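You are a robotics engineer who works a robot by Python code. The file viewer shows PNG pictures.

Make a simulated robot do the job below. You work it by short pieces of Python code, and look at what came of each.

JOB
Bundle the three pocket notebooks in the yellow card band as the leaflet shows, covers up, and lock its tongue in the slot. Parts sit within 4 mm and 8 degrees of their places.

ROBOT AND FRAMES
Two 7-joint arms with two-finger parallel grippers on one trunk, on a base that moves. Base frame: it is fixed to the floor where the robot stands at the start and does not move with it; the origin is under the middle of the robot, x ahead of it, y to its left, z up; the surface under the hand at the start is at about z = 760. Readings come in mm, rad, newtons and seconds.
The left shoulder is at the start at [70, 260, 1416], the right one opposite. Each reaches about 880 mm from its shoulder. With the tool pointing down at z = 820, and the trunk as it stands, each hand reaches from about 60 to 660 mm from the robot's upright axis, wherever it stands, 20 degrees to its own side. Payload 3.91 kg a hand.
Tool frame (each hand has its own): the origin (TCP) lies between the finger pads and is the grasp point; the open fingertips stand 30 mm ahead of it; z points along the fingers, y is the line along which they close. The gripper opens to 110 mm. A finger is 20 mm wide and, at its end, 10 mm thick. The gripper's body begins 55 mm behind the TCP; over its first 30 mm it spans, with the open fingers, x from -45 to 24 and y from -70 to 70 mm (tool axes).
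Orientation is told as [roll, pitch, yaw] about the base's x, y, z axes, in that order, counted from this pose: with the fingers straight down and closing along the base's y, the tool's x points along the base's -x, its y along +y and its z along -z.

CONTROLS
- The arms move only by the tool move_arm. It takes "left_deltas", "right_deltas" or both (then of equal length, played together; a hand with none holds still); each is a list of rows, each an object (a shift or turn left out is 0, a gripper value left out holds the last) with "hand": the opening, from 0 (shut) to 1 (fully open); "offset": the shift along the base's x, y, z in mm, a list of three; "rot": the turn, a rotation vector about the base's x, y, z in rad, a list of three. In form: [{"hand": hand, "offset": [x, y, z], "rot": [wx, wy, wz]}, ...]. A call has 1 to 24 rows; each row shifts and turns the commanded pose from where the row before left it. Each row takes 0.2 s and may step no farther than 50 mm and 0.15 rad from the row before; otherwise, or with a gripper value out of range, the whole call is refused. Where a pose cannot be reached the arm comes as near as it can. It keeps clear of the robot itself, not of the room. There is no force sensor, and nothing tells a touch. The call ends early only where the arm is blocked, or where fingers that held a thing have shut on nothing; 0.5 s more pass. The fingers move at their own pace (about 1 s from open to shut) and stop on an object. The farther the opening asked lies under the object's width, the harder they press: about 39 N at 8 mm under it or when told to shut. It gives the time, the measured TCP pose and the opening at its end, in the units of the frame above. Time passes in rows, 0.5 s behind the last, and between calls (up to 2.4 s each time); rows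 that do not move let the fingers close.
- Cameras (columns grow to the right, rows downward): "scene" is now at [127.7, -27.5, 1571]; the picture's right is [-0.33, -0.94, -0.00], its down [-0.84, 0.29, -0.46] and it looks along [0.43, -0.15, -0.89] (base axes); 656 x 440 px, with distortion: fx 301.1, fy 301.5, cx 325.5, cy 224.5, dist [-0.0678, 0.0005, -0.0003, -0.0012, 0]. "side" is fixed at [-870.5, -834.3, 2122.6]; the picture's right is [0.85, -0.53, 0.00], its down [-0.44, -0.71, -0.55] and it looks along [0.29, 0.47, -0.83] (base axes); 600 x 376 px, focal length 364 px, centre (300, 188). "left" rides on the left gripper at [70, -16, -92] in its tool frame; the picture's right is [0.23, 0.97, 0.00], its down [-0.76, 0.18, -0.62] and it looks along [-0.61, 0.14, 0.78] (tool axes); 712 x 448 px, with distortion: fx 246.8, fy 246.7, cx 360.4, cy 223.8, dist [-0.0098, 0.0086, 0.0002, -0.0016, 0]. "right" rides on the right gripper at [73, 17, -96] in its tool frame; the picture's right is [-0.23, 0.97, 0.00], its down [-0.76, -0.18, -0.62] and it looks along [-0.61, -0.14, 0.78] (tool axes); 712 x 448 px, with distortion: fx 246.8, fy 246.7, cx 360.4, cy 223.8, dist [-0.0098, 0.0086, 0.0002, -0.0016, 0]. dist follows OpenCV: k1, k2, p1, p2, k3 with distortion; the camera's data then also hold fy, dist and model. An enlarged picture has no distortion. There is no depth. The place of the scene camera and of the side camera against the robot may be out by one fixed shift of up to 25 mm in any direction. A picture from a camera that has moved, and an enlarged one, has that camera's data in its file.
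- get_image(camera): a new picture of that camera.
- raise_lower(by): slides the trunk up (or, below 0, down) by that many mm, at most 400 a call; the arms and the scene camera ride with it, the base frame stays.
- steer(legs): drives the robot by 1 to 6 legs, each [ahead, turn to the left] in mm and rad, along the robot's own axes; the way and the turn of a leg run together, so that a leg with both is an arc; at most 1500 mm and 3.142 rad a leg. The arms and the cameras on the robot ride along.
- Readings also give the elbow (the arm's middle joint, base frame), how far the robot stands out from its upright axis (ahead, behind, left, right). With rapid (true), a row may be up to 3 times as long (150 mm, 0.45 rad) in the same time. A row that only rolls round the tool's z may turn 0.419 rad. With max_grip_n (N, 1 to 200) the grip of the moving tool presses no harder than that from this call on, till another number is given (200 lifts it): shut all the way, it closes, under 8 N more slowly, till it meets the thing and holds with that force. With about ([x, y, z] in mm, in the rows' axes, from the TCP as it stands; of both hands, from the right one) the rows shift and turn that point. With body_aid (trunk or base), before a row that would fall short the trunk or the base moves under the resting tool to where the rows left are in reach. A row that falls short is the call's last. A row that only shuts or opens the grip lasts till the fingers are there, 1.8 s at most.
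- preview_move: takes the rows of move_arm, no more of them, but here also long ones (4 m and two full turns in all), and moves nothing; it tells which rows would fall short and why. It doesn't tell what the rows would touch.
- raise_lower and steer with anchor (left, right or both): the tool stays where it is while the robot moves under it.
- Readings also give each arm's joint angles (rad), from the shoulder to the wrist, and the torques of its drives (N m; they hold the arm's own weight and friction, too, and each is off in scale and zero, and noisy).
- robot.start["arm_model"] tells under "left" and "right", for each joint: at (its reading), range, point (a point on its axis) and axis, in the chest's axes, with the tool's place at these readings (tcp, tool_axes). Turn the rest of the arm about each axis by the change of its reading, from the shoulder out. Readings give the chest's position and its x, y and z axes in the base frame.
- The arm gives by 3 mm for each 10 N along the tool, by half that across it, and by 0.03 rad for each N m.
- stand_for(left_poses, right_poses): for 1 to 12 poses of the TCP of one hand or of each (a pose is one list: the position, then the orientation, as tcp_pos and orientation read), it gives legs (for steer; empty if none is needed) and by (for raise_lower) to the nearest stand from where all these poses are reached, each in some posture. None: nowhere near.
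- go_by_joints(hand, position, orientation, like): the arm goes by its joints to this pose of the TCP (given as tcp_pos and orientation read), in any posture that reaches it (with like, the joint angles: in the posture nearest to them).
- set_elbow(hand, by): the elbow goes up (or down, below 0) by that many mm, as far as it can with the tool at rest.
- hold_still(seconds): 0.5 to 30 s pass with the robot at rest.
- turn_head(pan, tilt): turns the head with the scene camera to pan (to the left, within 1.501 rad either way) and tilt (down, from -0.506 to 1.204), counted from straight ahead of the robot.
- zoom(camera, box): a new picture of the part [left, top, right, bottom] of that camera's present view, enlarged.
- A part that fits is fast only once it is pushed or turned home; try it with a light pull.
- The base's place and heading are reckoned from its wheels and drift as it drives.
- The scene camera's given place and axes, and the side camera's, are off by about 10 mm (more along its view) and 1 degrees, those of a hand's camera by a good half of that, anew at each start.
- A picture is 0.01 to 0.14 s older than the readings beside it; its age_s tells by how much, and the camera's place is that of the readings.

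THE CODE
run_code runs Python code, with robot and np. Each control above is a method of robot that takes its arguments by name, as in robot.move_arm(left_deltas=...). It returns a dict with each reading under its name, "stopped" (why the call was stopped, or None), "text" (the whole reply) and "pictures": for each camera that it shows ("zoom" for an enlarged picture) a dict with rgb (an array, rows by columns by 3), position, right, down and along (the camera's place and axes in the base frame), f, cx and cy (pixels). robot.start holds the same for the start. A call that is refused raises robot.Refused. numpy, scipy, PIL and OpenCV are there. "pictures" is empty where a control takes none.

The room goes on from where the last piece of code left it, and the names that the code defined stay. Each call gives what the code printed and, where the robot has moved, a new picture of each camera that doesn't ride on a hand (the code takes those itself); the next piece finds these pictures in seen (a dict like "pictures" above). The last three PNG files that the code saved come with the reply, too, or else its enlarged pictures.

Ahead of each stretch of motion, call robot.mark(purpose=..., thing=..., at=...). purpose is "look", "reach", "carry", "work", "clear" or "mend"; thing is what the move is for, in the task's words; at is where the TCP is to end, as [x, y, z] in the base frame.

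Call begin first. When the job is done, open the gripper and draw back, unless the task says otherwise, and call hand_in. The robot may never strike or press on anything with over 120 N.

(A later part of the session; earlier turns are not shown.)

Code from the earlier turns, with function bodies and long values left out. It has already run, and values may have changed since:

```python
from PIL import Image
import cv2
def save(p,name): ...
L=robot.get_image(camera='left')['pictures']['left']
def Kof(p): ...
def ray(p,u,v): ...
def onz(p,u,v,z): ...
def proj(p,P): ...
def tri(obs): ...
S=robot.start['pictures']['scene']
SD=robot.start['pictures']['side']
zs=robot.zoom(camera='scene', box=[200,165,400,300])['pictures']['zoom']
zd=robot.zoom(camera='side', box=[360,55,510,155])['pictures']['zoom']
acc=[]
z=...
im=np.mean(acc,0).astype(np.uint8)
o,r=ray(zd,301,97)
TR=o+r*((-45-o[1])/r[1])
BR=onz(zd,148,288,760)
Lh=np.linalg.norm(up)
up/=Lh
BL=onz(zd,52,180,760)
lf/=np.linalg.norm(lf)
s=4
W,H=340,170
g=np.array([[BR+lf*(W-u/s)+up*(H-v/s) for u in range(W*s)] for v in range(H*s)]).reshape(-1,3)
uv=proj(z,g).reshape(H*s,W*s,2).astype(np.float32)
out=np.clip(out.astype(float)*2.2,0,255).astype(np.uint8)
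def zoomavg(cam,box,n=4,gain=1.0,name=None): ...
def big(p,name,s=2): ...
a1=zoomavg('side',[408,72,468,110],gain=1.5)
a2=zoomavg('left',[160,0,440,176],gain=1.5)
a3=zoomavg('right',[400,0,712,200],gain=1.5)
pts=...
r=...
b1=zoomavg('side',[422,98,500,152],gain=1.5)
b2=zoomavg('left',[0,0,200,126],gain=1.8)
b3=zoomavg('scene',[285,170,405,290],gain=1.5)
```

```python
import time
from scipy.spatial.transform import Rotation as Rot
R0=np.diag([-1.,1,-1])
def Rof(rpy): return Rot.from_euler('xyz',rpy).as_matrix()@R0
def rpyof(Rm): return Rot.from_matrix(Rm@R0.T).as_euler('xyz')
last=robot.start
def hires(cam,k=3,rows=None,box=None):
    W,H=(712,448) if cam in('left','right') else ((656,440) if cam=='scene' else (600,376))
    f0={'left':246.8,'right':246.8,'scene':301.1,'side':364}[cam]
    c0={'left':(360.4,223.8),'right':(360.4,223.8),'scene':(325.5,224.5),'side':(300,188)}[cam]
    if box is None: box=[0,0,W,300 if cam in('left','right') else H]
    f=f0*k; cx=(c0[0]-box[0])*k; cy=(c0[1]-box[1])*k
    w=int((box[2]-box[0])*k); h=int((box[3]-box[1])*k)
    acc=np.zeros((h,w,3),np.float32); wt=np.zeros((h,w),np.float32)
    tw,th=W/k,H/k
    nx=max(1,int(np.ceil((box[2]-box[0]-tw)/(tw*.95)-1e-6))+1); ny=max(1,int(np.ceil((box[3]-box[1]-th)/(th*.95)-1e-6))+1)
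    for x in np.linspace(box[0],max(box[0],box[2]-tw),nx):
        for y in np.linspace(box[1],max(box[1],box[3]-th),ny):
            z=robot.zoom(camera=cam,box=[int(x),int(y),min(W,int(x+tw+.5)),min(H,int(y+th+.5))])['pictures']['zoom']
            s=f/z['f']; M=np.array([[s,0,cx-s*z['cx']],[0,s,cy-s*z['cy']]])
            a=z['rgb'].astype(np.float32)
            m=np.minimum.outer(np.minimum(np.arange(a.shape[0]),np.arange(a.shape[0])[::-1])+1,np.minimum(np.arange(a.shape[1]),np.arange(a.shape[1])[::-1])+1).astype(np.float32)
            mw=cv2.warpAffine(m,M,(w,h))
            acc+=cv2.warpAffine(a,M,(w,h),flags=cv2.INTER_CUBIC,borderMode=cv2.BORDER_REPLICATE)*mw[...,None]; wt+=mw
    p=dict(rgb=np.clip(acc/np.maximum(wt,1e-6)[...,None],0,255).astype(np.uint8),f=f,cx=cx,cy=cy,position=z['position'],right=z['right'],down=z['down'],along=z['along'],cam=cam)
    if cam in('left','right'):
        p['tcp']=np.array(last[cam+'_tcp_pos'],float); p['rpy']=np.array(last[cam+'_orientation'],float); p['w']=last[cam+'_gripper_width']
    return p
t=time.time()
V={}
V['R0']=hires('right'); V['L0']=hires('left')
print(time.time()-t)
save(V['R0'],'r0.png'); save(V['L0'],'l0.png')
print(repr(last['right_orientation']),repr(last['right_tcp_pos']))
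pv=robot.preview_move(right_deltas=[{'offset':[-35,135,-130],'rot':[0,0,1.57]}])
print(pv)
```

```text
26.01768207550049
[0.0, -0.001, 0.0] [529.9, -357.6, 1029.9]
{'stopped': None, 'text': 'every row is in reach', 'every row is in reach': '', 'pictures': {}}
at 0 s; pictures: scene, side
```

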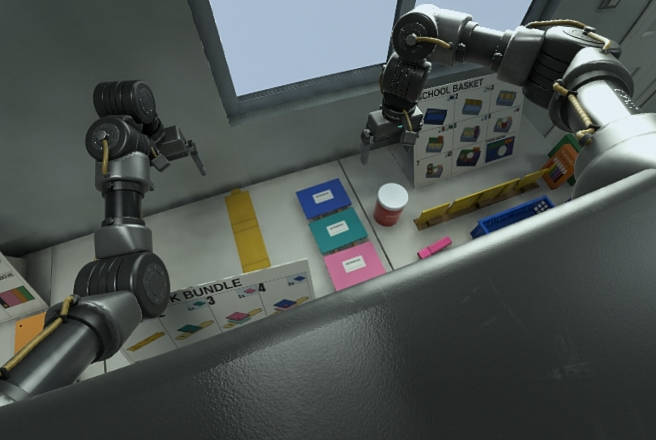

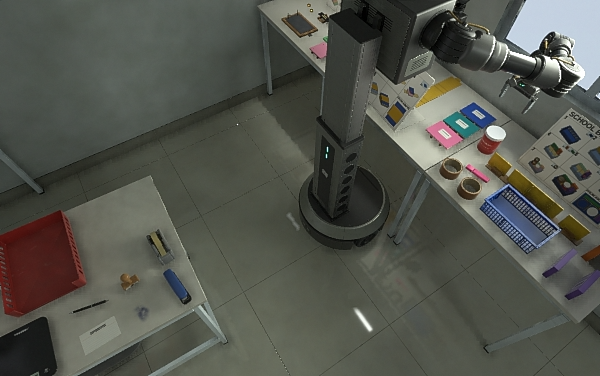

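View /workdir/runs/start0/r0.png

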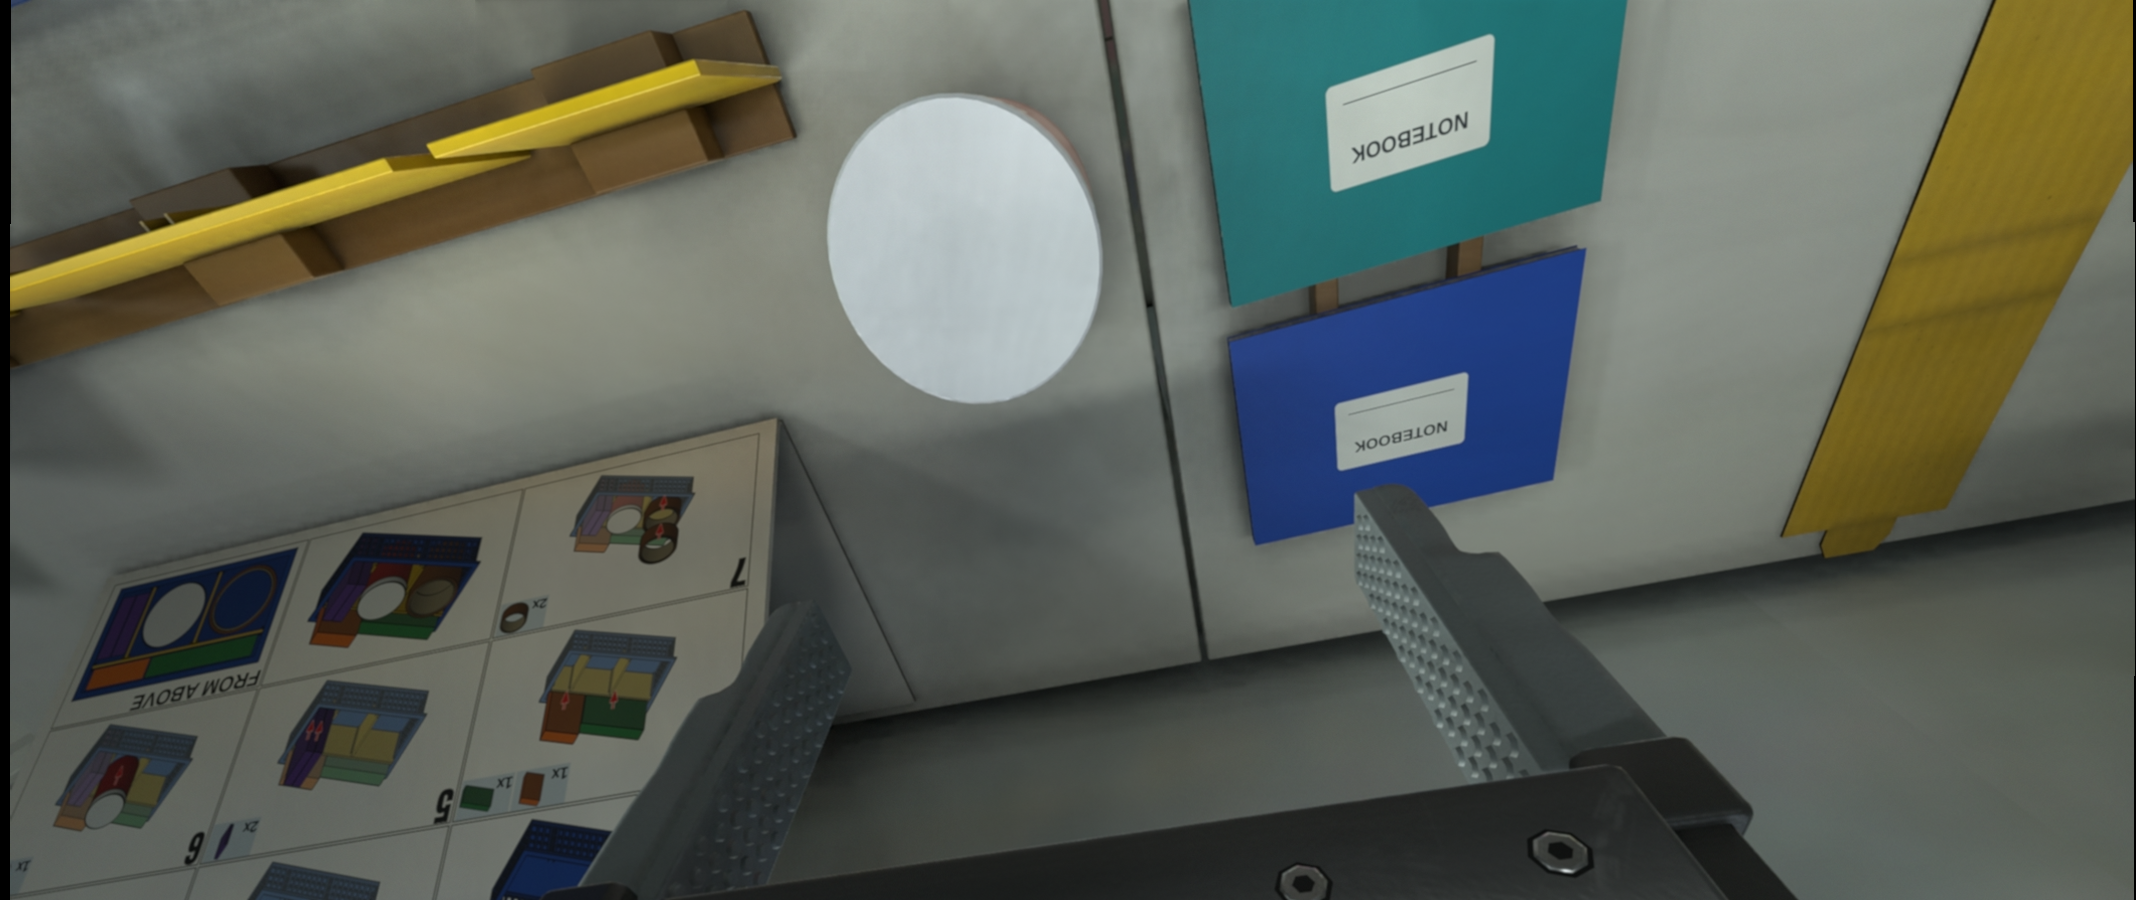

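View /workdir/runs/start0/l0.png

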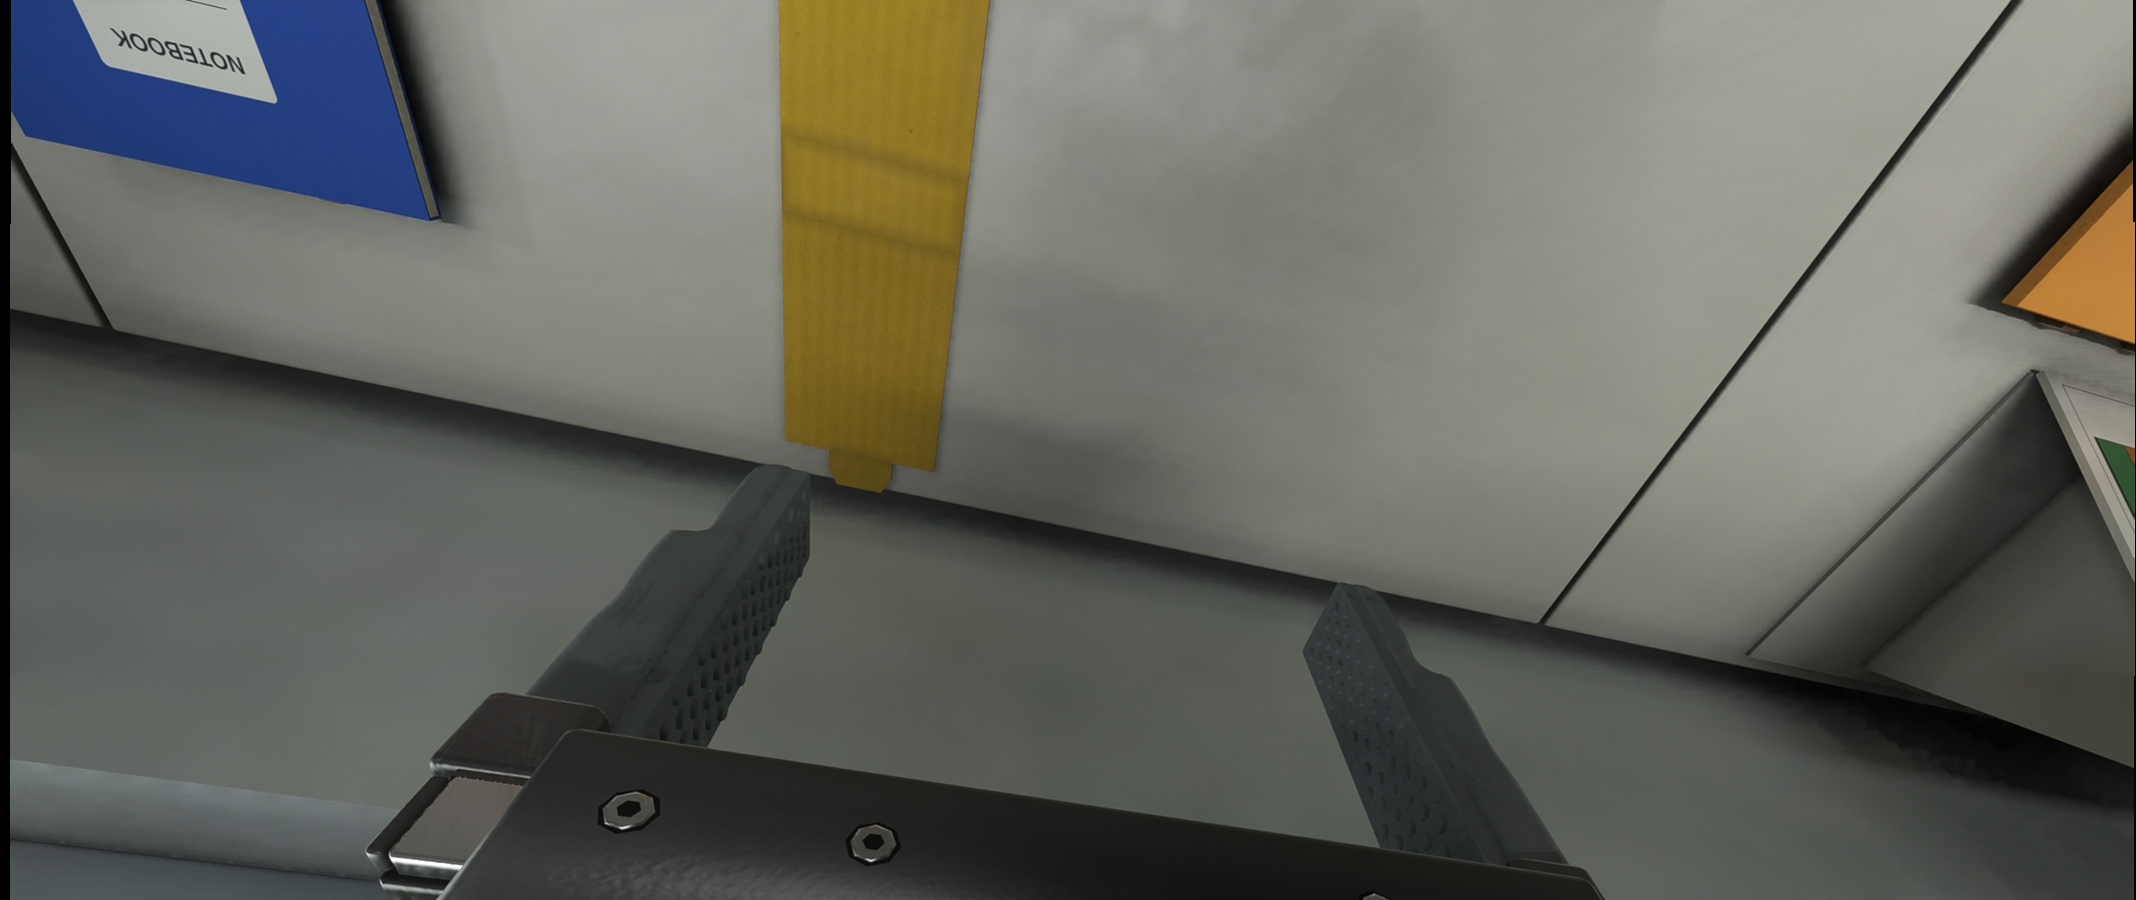

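```python
c1=zoomavg('side',[480,20,600,125],gain=1.6); big(c1,'c1.png')
c2=zoomavg('scene',[340,60,450,175],gain=2); big(c2,'c2.png')
c3=zoomavg('scene',[70,70,230,200],gain=2); big(c3,'c3.png')
```

```text
at 0 s; pictures: c1.png, c2.png, c3.png
```

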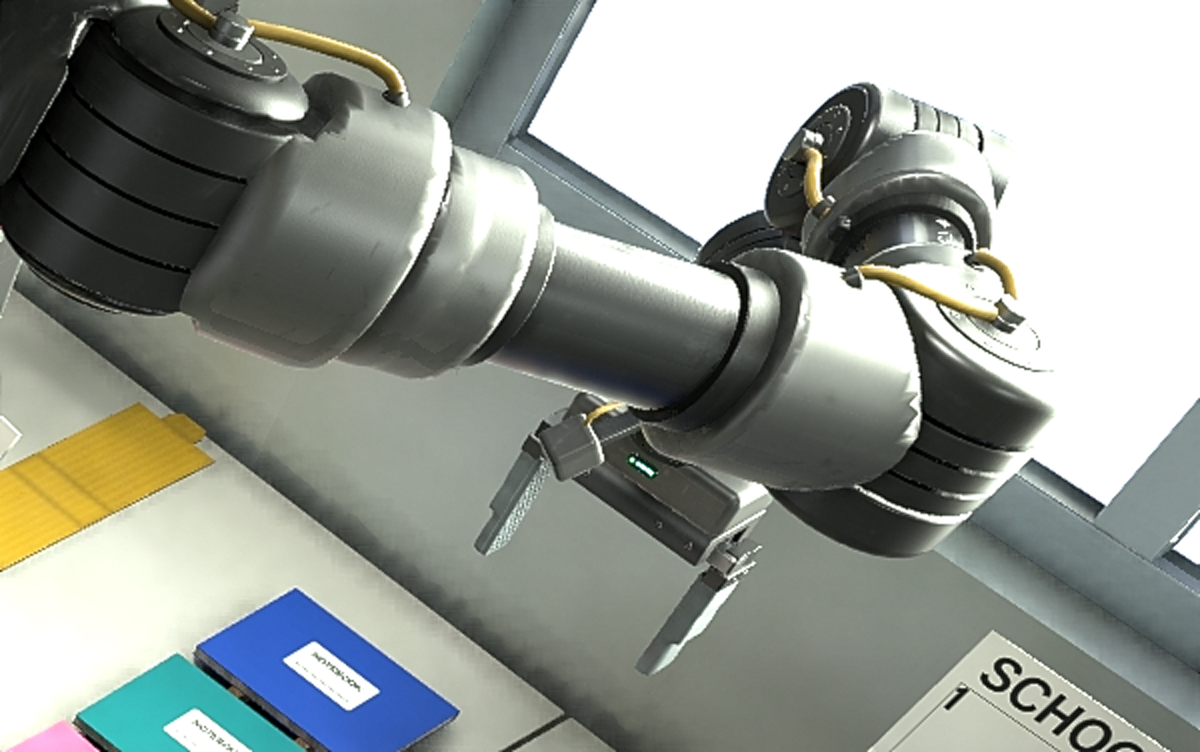

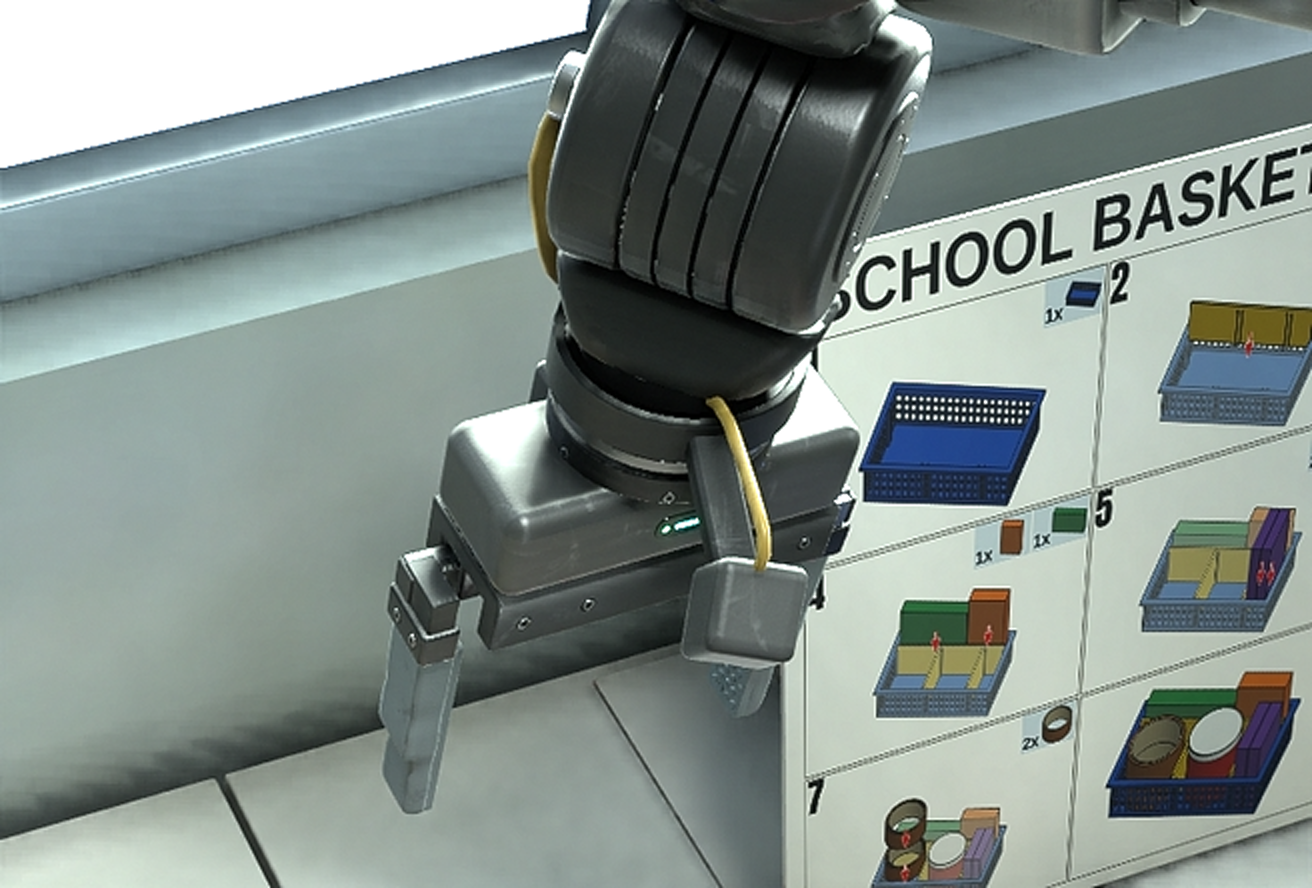

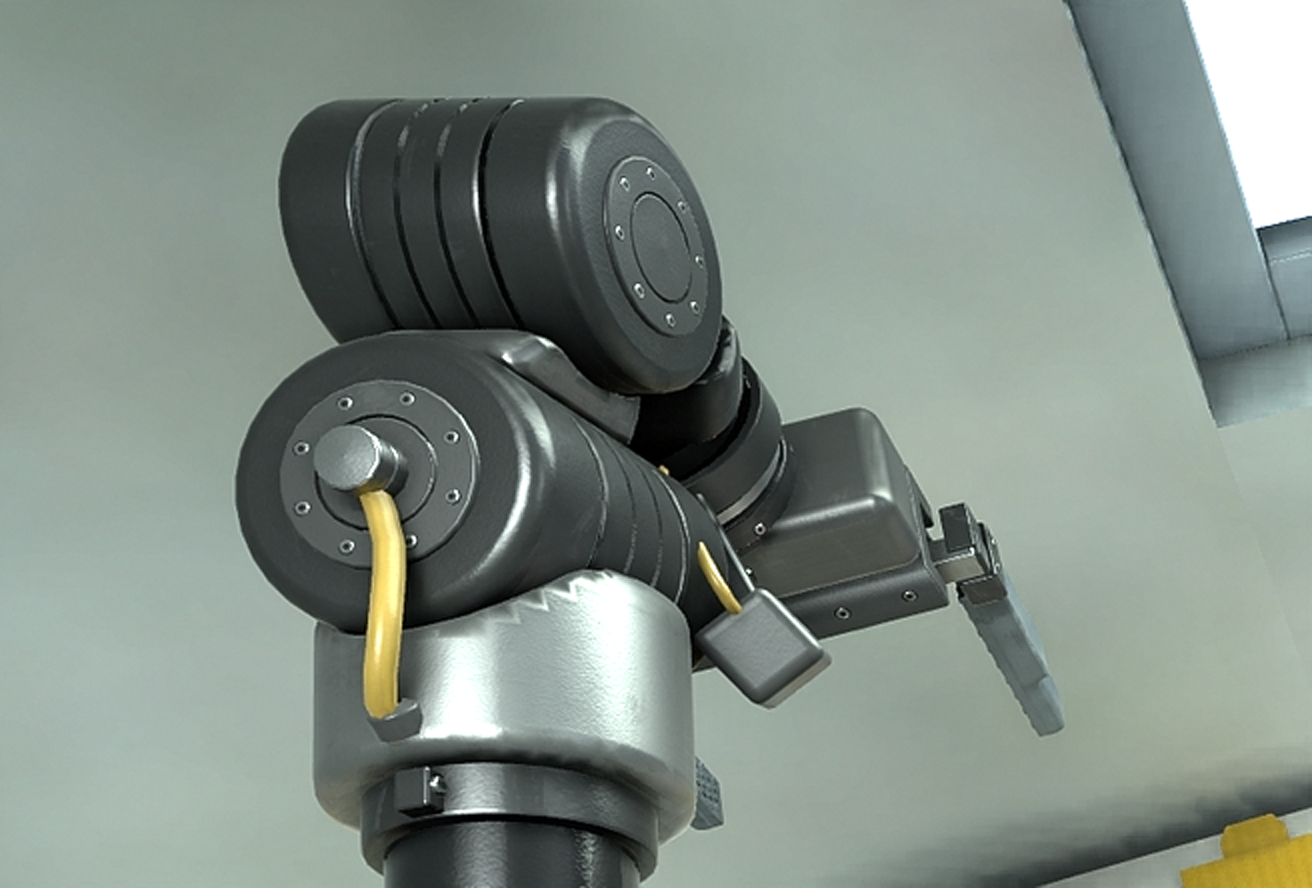

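```python
d1=zoomavg('side',[280,130,450,260],gain=1.8); big(d1,'d1.png')
d2=zoomavg('side',[290,0,490,140],gain=1.8); big(d2,'d2.png')
print(robot.stand_for(right_poses=[[495,-222,795,0,0,1.57],[375,-225,795,0,0,1.57],[612,-220,795,0,0,1.57],[542,34,788,0,0,1.57]])['text'])
print(robot.stand_for(left_poses=[[715,34,787,0,0,0]],right_poses=[[542,34,788,0,0,1.57]])['text'])
print(robot.stand_for(right_poses=[[715,34,787,0,0,0]])['text'])
```

```text
legs: [[0.0, 0.262]]
by: -200.0
legs: [[0.0, 0.464], [167.7, 0.0], [0.0, -0.726]]
by: -200.0
legs: [[0.0, 0.785], [106.1, 0.0], [0.0, -0.524]]
by: -300.0
at 0 s; pictures: scene, side, d1.png, d2.png
```

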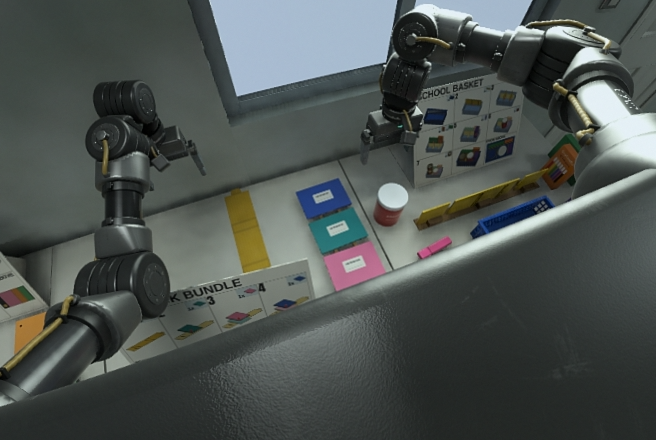

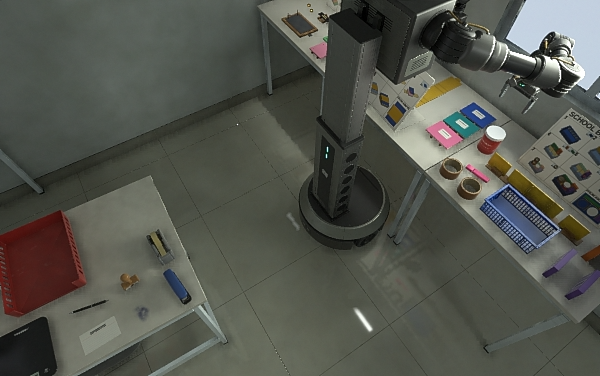

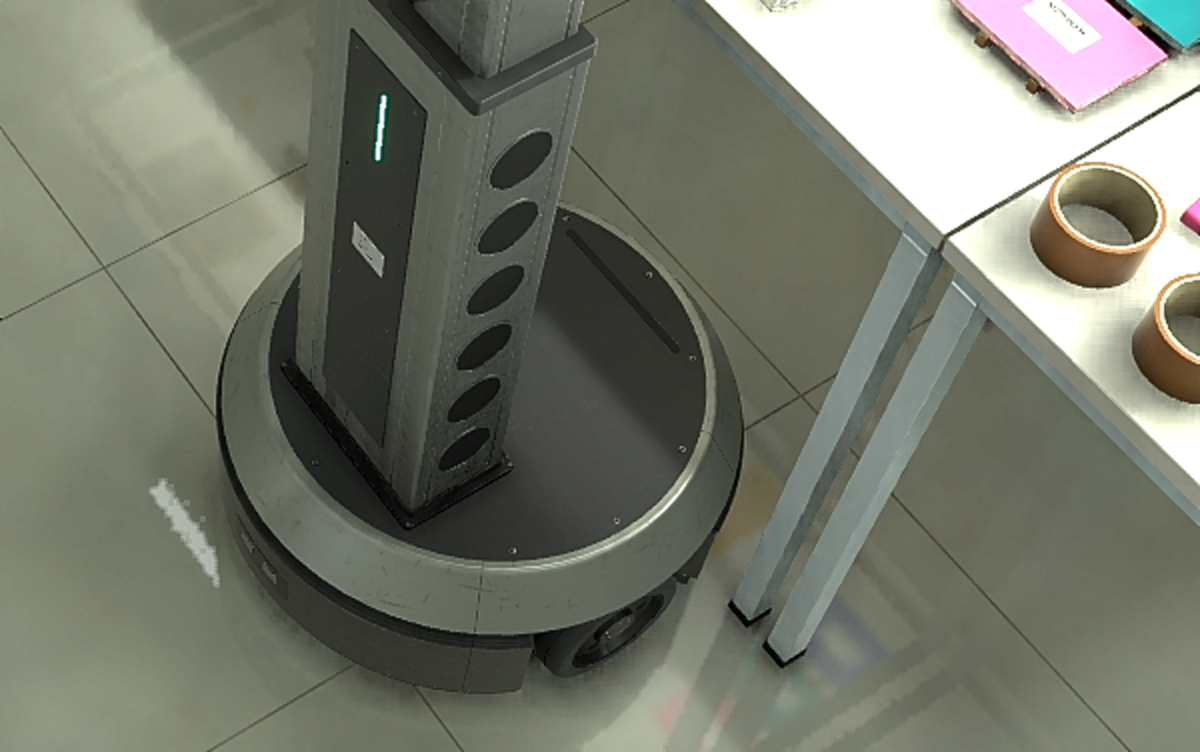

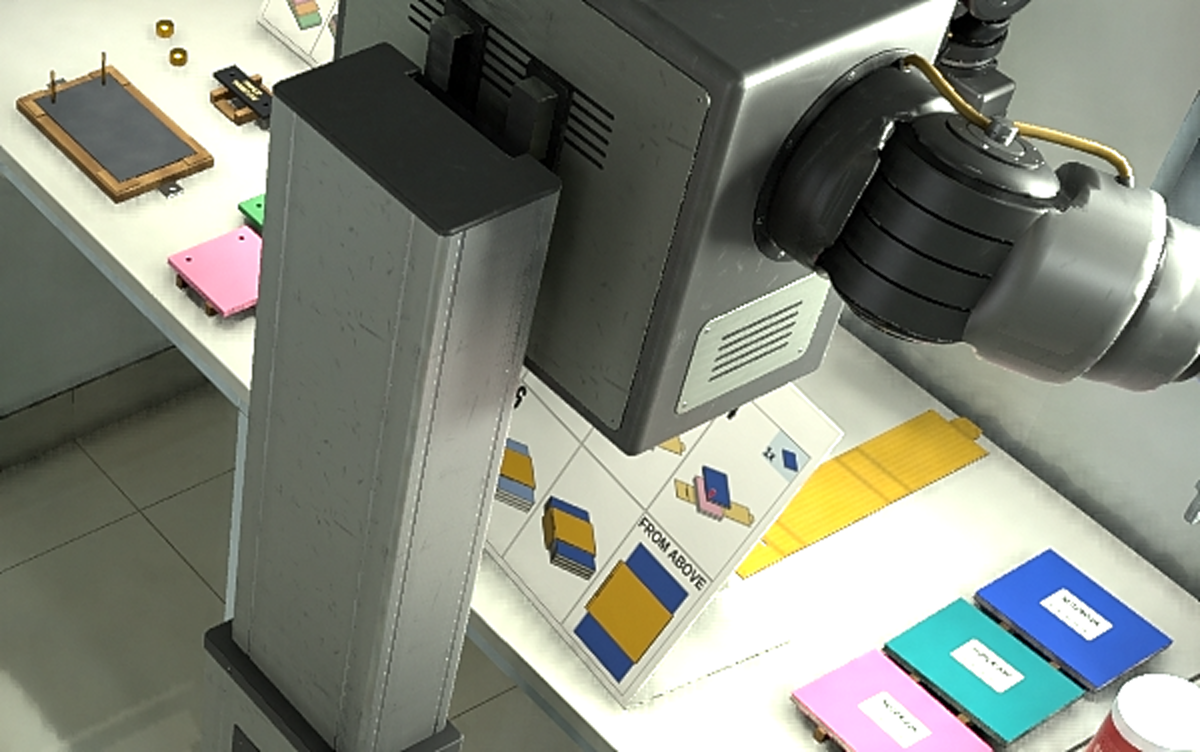

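```python
from scipy.optimize import least_squares
def toolpt(p,q): return p['tcp']+np.atleast_2d(q)@Rof(p['rpy']).T
for k in('R0','L0'):
    print(k,proj(V[k],toolpt(V[k],[[10,55,30],[-10,55,30],[10,-55,30],[-10,-55,30]])))
CAL={c:np.zeros(6) for c in('left','right','scene','side')}
def corr(p,cam=None,x=None):
    cam=cam or p['cam']; x=CAL[cam] if x is None else x
    Rc=np.stack([p['right'],p['down'],p['along']],1)
    Rn=Rc@Rot.from_rotvec(x[3:]/1000).as_matrix()
    q=dict(p); q['position']=np.array(p['position'])+Rc@x[:3]; q['right'],q['down'],q['along']=Rn.T
    return q
for p,c in [(a1,'side'),(a2,'left'),(a3,'right'),(b1,'side'),(b2,'left'),(b3,'scene'),(c1,'side'),(c2,'scene'),(c3,'scene'),(d1,'side'),(d2,'side'),(zs,'scene'),(zd,'side'),(S,'scene'),(SD,'side')]: p['cam']=c
h=lambda p,u,v:(p,u/2-.25,v/2-.25)
OB={}
for n,(l,r,s_) in pts.items(): OB[n]=[h(a2,*l),h(a3,*r),h(a1,*s_)]
OB['farL'].append((zs,83,105));OB['farR'].append((zs,162,85));OB['tongtipL'].append((zs,107,84));OB['tongtipR'].append((zs,131,77))
OB['bFL']=[h(b2,980,513),(V['R0'],1553,480),h(b3,292,164),h(b1,779,57)]
OB['bFR']=[h(b2,32,316),(V['R0'],1256,544),h(b3,607,61),h(b1,1096,296)]
OB['bNL']=[(V['R0'],1586,249),h(b3,377,364),h(b1,582,171)]
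OB['bNR']=[(V['R0'],1230,341),h(b3,706,247),h(b1,901,418)]
OB['tFL']=[(V['R0'],1601,201),h(b3,385,397),h(b1,547,183)]
OB['tFR']=[(V['R0'],1233,306),h(b3,713,276),h(b1,869,428)]
OB['tNL']=[h(b3,484,617),h(b1,349,304)]
OB['tNR']=[h(b3,826,483),h(b1,671,557)]
OB['pFL']=[h(b3,494,643),h(b1,326,314)]
OB['pFR']=[h(b3,846,524),h(b1,630,579)]
OB['leafTR']=[h(b3,378,653),h(a1,548,172)]
OB['jar']=[h(b3,1012,191),(V['R0'],963,250),h(b1,1088,478)]
OB['tabFR']=[h(b2,238,768),(V['R0'],1208,659),h(c2,226,775)]
OB['sbBL']=[(V['R0'],778,419),h(b3,1168,135)]
KN=[]
for uv,q in [((1355,494),[10,55,30]),((1355,580),[-10,55,30]),((817,604),[10,-55,30]),((851,668),[-10,-55,30])]: KN.append((V['R0'],uv,toolpt(V['R0'],q)[0],1.))
for uv,q in [((1339,584),[10,55,30]),((1304,652),[-10,55,30]),((810,474),[10,-55,30]),((810,556),[-10,-55,30])]: KN.append((V['L0'],uv,toolpt(V['L0'],q)[0],1.))
KN.append((c2,(410/2,805/2),toolpt(V['R0'],[5,60,30])[0],3))
KN.append((c3,(1050/2,730/2),toolpt(V['L0'],[5,-60,30])[0],3))
KN.append((c1,(484/2,548/2),toolpt(V['R0'],[0,60,30])[0],3))
KN.append((c1,(648/2,667/2),toolpt(V['R0'],[0,-60,30])[0],3))
cams=['left','right','scene','side']; names=list(OB)
def res(x):
    r=[];C={c:x[6*i:6*i+6] for i,c in enumerate(cams)}
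    for c in cams: r+=list(C[c]/(np.array([4,4,5,8,8,8]) if c in('left','right') else np.array([18,18,22,15,15,15])))
    for j,n in enumerate(names):
        X=x[24+3*j:27+3*j]
        for p,u,v in OB[n]:
            q=corr(p,x=C[p['cam']]); d=(X-q['position'])@q['along']
            r+=list((proj(q,X)[0]-[u,v])*d/q['f']/(0.5 if p['cam'] in('left','right') else 1))
    for p,uv,X,s in KN:
        q=corr(p,x=C[p['cam']]); d=(X-q['position'])@q['along']; r+=list((proj(q,X)[0]-uv)*d/q['f']/s)
    return np.array(r)
x0=np.concatenate([np.zeros(24)]+[tri(OB[n])[0] for n in names])
sol=least_squares(res,x0,loss='soft_l1')
for i,c in enumerate(cams): CAL[c]=sol.x[6*i:6*i+6]; print(c,CAL[c])
for j,n in enumerate(names): print(n,sol.x[24+3*j:27+3*j])
print(np.sqrt(np.mean(sol.fun**2)),sol.fun[-24:])
D1=corr(d1);D2=corr(d2)
for n,uv,z_ in [('leg a',(728,605),0),('leg b',(748,627),0),('leg c',(772,612),0),('tabcorner',(945,235),758),('colfrontR',(513,466),215),('colbackR',(408,527),215),('colbackL',(281,368),215),('baseR',(745,430),150),('baseL',(216,400),150)]: print(n,onz(D1,uv[0]/2,uv[1]/2,z_))
def ony(p,u,v,y):
    o,r=ray(p,u,v); return o+r*(y-o[1])/r[1]
def onx(p,u,v,x):
    o,r=ray(p,u,v); return o+r*(x-o[0])/r[0]
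for uv in [(635,455),(820,372),(742,78)]: print('chest',ony(D2,uv[0]/2,uv[1]/2,-175))
print('leafBR',onz(corr(zd),148,288,758),'foot',onz(corr(zd),263,243,758),'leafB left',onz(corr(zd),52,180,758))
for n,s_ in dict(c3R=(410,585),c4R=(333,625),nearR=(182,706),slotR=(268,583)).items():
    print(n,onz(corr(a1),s_[0]/2-.25,s_[1]/2-.25,760))
```

```text
R0 [[1367.2  455.4]
 [1366.5  552.3]
 [ 796.9  577. ]
 [ 839.8  655.1]]
L0 [[1381.1  578.1]
 [1335.8  658.1]
 [ 794.4  452.2]
 [ 795.2  552.2]]
left [  2.3   0.2 -14.7  -5.1   1.3   3.5]
right [ -0.6  -2.4  -8.    9.3   0.9 -10.9]
scene [20.4  3.3 -6.5  9.1 10.2 11.8]
side [ 4.8  6.1 -3.8 -6.8  8.7  6.9]
farR [724.1  -4.6 761. ]
farL [724.9  75.3 760. ]
tongrootR [725.4  18.  759.7]
tongrootL [724.7  51.9 759.6]
tongtipR [743.7  22.9 760.7]
tongtipL [743.5  47.6 760.8]
c1R [616.4  -4.4 760.5]
c1L [615.8  74.8 759.5]
c2R [587.2  -4.3 760.1]
c2L [586.3  74.7 760. ]
bFL [ 650.  -145.2  781. ]
bFR [ 653.7 -292.2  782.5]
bNL [ 546.5 -147.5  779.1]
bNR [ 549.8 -295.7  782. ]
tFL [ 529.4 -145.6  780.7]
tFR [ 535.7 -293.1  782.4]
tNL [ 424.4 -150.7  781.2]
tNR [ 431.  -298.   783.4]
pFL [ 412.5 -150.5  782.6]
pFR [ 411.4 -297.7  783.8]
leafTR [ 328.4  -87.8 1026.9]
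jar [ 479.8 -383.8  877.2]
tabFR [ 741.6 -325.   759.9]
sbBL [ 542.6 -516.3  764.8]
0.5781410749781737 [-0.  -0.6 -0.1  0.1 -0.5 -1.4  0.5  0.7  0.5 -0.6 -0.3  0.4  0.  -0.7
 -0.   0.7  0.  -0.2 -0.7 -0.4  1.1 -0.3  0.2 -0.1]
leg a [ 157.3 -284.6    0. ]
leg b [ 158.7 -317.1    0. ]
leg c [ 193.  -317.4    0. ]
tabcorner [ 146.9 -325.5  758. ]
colfrontR [-32.6 -98.6 215. ]
colbackR [-165.8  -98.6  215. ]
colbackL [-170.   130.6  215. ]
baseR [ 235.6 -172.2  150. ]
baseL [-228.9  167.3  150. ]
chest [ -34.8 -175.  1238.2]
chest [ 133.3 -175.  1232.7]
chest [ -36.3 -175.  1502.7]
leafBR [186.2 -68.  758. ] foot [371.1 -89.3 758. ] leafB left [204.2 158.  758. ]
c3R [473.8  -3.2 760. ]
c4R [446.   -3.3 760. ]
nearR [391.6  -4.3 760. ]
slotR [442.3  17.7 760. ]
at 0 s; pictures: none, as the robot has not moved
```

```python
AM=robot.start['arm_model']
def rodr(a,t):
    K=np.array([[0,-a[2],a[1]],[a[2],0,-a[0]],[-a[1],a[0],0]]); return np.eye(3)+np.sin(t)*K+(1-np.cos(t))*K@K
AMn={s:dict(at=np.array(m['at']),pt=np.array(m['point']),ax=np.array(m['axis'])/np.linalg.norm(m['axis'],axis=1)[:,None],tcp=np.array(m['tcp']),R=np.array(m['tool_axes']).T,rg=np.array(m['range'])) for s,m in AM.items()}
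def fk(s,q,ch):
    m=AMn[s]; Rm=ch[1].copy(); t=ch[0].copy(); P=[]
    for i in range(7):
        P.append(Rm@m['pt'][i]+t)
        Ri=rodr(m['ax'][i],q[i]-m['at'][i]); t=t+Rm@(m['pt'][i]-Ri@m['pt'][i]); Rm=Rm@Ri
    return np.array(P),Rm@m['tcp']+t,Rm@m['R']
def chest(x,y,hd,dz): return (np.array([x,y,1416.+dz]),rodr(np.array([0,0,1.]),hd))
def chestnow(): return (np.array(last['chest position'],float),np.array(last['chest axes'],float).T)
LB=np.array([190.,-80,760]);LT=np.array([329.,-88,1027])
def leafd(P):
    P=np.atleast_2d(P); u=LT-LB; Lu=np.linalg.norm(u); u=u/Lu; w=np.array([0.06,1,0]); w/=np.linalg.norm(w)
    a=np.clip((P-LB)@u,0,Lu); b=np.clip((P-LB)@w,0,425)
    return np.linalg.norm(P-LB-a[:,None]*u-b[:,None]*w,axis=1)
def spheres(s,q,ch):
    P,t,Rm=fk(s,q,ch); out=[]
    for a,b,r in [(P[1],P[3],60),(P[3],P[4],50)]:
        for k in np.linspace(0,1,9): out.append([*(a+(b-a)*k),r])
    out+=[[*P[3],75],[*P[4],60],[*P[5],60],[*P[6],45]]
    for y in(-40,0,40): out.append([*(t+Rm@[-8,y,-88]),42])
    out.append([*(t+Rm@[78,17 if s=='right' else -16,-104]),24])
    return np.array(out)
def clear(s,q,ch):
    sp=spheres(s,q,ch); return (leafd(sp[:,:3])-sp[:,3]).min()
def ik(s,pos,Rm,ch,q0,fix=None,w=1e-2):
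    m=AMn[s]; q0=np.clip(q0,m['rg'][:,0]+1e-3,m['rg'][:,1]-1e-3)
    def f(q):
        P,t,Rr=fk(s,q,ch); r=[*(t-pos),*(Rot.from_matrix(Rr@Rm.T).as_rotvec()*300),*((q-q0)*w)]
        if fix is not None: r.append((q[2]-fix)*100)
        return np.array(r)
    so=least_squares(f,q0,bounds=(m['rg'][:,0],m['rg'][:,1]),max_nfev=60)
    return so.x,np.linalg.norm(so.fun[:6])
qR=np.array(last['right_joint angles']);qL=np.array(last['left_joint angles'])
print(fk('left',qR,chest(0,0,0,0))[:2], rpyof(fk('left',qR,chest(0,0,0,0))[2]))
np.set_printoptions(precision=2,suppress=True,linewidth=170)
def scan(s,pos,rpy,ch,q0):
    for fx in np.arange(-2.2,2.21,0.3):
        best=None
        for q7 in(-1.5,1.5):
            qq=np.array([1.1,0.5,fx,1.0,np.clip(fx,-1.2,1.2),-.6,q7]); q,e=ik(s,np.array(pos,float),Rof(rpy),ch,qq,fix=fx)
            if best is None or e<best[1]: best=(q,e)
            if e<1: break
        q,e=best
        if e<1: print('  ',q,'elb',fk(s,q,ch)[0][3].round(),'clr %.0f'%clear(s,q,ch))
for st in [(70,0,0,-170),(150,25,0,-120)]:
    ch=chest(*st); print('STAND',st)
    for s,pos,rpy in [('right',[532,35,790],[0,0,1.57]),('right',[410,35,790],[0,0,0]),('left',[690,35,790],[0,0,0])]:
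        print(s,pos); scan(s,pos,rpy,ch,qR)
```

```text
(array([[  69.7,  188. , 1416.1],
       [  69.7,  260.4, 1416. ],
       [ 147. ,  339.5, 1390.4],
       [ 348.9,  502. , 1327.6],
       [ 540.6,  371.2, 1296.1],
       [ 529.6,  358.1, 1220.4],
       [ 529.8,  358. , 1165.4]]), array([ 530. ,  357.9, 1030.4])) [-0. -0.  0.]
STAND (70, 0, 0, -170)
right [532, 35, 790]
   [ 1.47 -0.21 -2.2   1.35 -0.96  0.03  1.6 ] elb [ 500. -156. 1190.] clr 135
   [ 1.31 -0.14 -1.9   1.28 -1.22 -0.16  1.43] elb [ 496. -180. 1141.] clr 135
   [ 1.15 -0.11 -1.6   1.2  -1.43 -0.39  1.29] elb [ 480. -189. 1094.] clr 112
   [ 0.33 -0.32 -0.4   1.42 -0.49 -1.89 -0.62] elb [ 283. -129.  920.] clr -30
right [410, 35, 790]
   [ 1.45 -0.26 -2.2   1.74 -0.99 -0.2  -2.75] elb [ 495. -140. 1186.] clr 27
   [ 1.24 -0.14 -1.9   1.69 -1.33 -0.36 -2.87] elb [ 487. -178. 1115.] clr 27
   [ 0.23 -0.08 -1.    1.79  0.35 -2.    0.67] elb [ 240. -203.  884.] clr -19
   [ 0.09 -0.2  -0.7   1.79 -0.24 -2.    0.93] elb [ 195. -165.  883.] clr -37
left [690, 35, 790]
   [ 1.12 -0.21 -0.7   0.22 -1.11 -0.97  1.55] elb [ 479.  161. 1108.] clr 65
   [ 0.97 -0.19 -0.4   0.46 -1.03 -1.3   1.39] elb [ 462.  178. 1062.] clr 28
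   [ 1.27 -0.4   2.    0.24  1.13  0.44 -1.57] elb [ 479.  138. 1127.] clr 79
STAND (150, 25, 0, -120)
right [532, 35, 790]
   [ 1.33 -0.15 -2.2   1.55 -0.97 -0.23  1.71] elb [ 575. -153. 1190.] clr 141
   [ 1.15 -0.06 -1.9   1.5  -1.24 -0.4   1.56] elb [ 559. -185. 1134.] clr 141
   [ 0.97 -0.02 -1.6   1.44 -1.46 -0.59  1.43] elb [ 531. -198. 1082.] clr 141
   [ 0.15 -0.13 -0.7   1.63 -0.01 -1.83 -0.85] elb [ 299. -166.  931.] clr 7
   [ 0.11 -0.26 -0.4   1.58 -0.73 -1.86 -0.43] elb [ 288. -127.  938.] clr -33
right [410, 35, 790]
   [ 1.22 -0.23 -2.2   1.83 -1.12 -0.47 -2.66] elb [ 554. -125. 1153.] clr 27
   [ 0.99 -0.1  -1.9   1.78 -1.45 -0.61 -2.77] elb [ 527. -166. 1084.] clr 27
   [ 0.01  0.03 -1.    1.89  0.08 -1.87  0.92] elb [ 241. -219.  917.] clr -18
   [-0.12 -0.1  -0.7   1.88 -0.5  -1.89  1.17] elb [ 200. -177.  921.] clr -29
   [-0.19 -0.29 -0.4   1.83 -1.09 -1.96  1.42] elb [ 178. -114.  939.] clr -48
left [690, 35, 790]
   [ 1.32 -0.18 -2.2   0.92 -0.95  0.13  2.79] elb [ 571.  193. 1186.] clr 159
   [ 1.22 -0.14 -1.9   0.83 -1.13 -0.08  2.58] elb [ 564.  204. 1158.] clr 142
   [ 1.12 -0.12 -1.6   0.75 -1.25 -0.32  2.4 ] elb [ 554.  209. 1133.] clr 125
   [ 1.03 -0.12 -1.3   0.7  -1.32 -0.58  2.23] elb [ 543.  211. 1111.] clr 110
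   [ 0.94 -0.13 -1.    0.67 -1.34 -0.86  2.07] elb [ 529.  212. 1089.] clr 94
   [ 0.84 -0.15 -0.7   0.7  -1.32 -1.14  1.89] elb [ 511.  210. 1065.] clr 71
   [ 0.49 -0.24 -0.4   1.1  -0.14 -1.64  0.6 ] elb [417. 183. 988.] clr -16
at 0 s; pictures: none, as the robot has not moved
```

```python
print('window',tri([(corr(S),238,96),(corr(c1),527/2,134/2)]))
print('sill corner',tri([(corr(c3),1216/2,426/2),(corr(c1),455/2,150/2)]))
print('tab FL',onz(corr(V['L0']),1538,623,760))
ch=chest(0,0,0,0)
qt,e=ik('left',np.array([560,270,1060.]),Rof([0,0,-1.571]),ch,np.array([1.4,.35,-1.9,1.3,-1.1,0,1]),fix=-1.9);print(qt,e)
for k in np.linspace(0,1,9):
    q=qL+(qt-qL)*k; sp=spheres('left',q,ch); print(fk('left',q,ch)[1],'clr %.0f maxx %.0f'%(clear('left',q,ch),(sp[:,0]+sp[:,3]).max()))
e1=zoomavg('side',[470,0,560,60],gain=1.5); big(e1,'e1.png')
e2=zoomavg('scene',[195,60,305,135],gain=1.5); big(e2,'e2.png')
```

```text
window (array([ 816.7 ,  -59.84, 1041.62]), [1.811450249742053, 1.8114502497423723])
sill corner (array([ 779.6 ,  -23.43, 1006.25]), [19.25181233135675, 19.251812331356792])
tab FL [740.14 464.58 760.  ]
[ 1.56  0.55 -1.9   1.51 -1.24  0.01  0.97] 1.799382351704076e-07
[ 618.73  131.45 1046.7 ] clr 45 maxx 679
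[ 692.57  116.72 1114.74] clr 71 maxx 713
[ 734.64   81.55 1175.93] clr 103 maxx 734
[ 745.25   40.78 1208.54] clr 138 maxx 737
[ 732.55   15.45 1203.21] clr 174 maxx 730
[ 705.73   24.21 1166.54] clr 209 maxx 716
[ 669.27   75.42 1117.09] clr 245 maxx 700
[ 621.87  163.33 1076.38] clr 204 maxx 677
[ 560.  270. 1060.] clr 166 maxx 642
at 0 s; pictures: e1.png, e2.png
```

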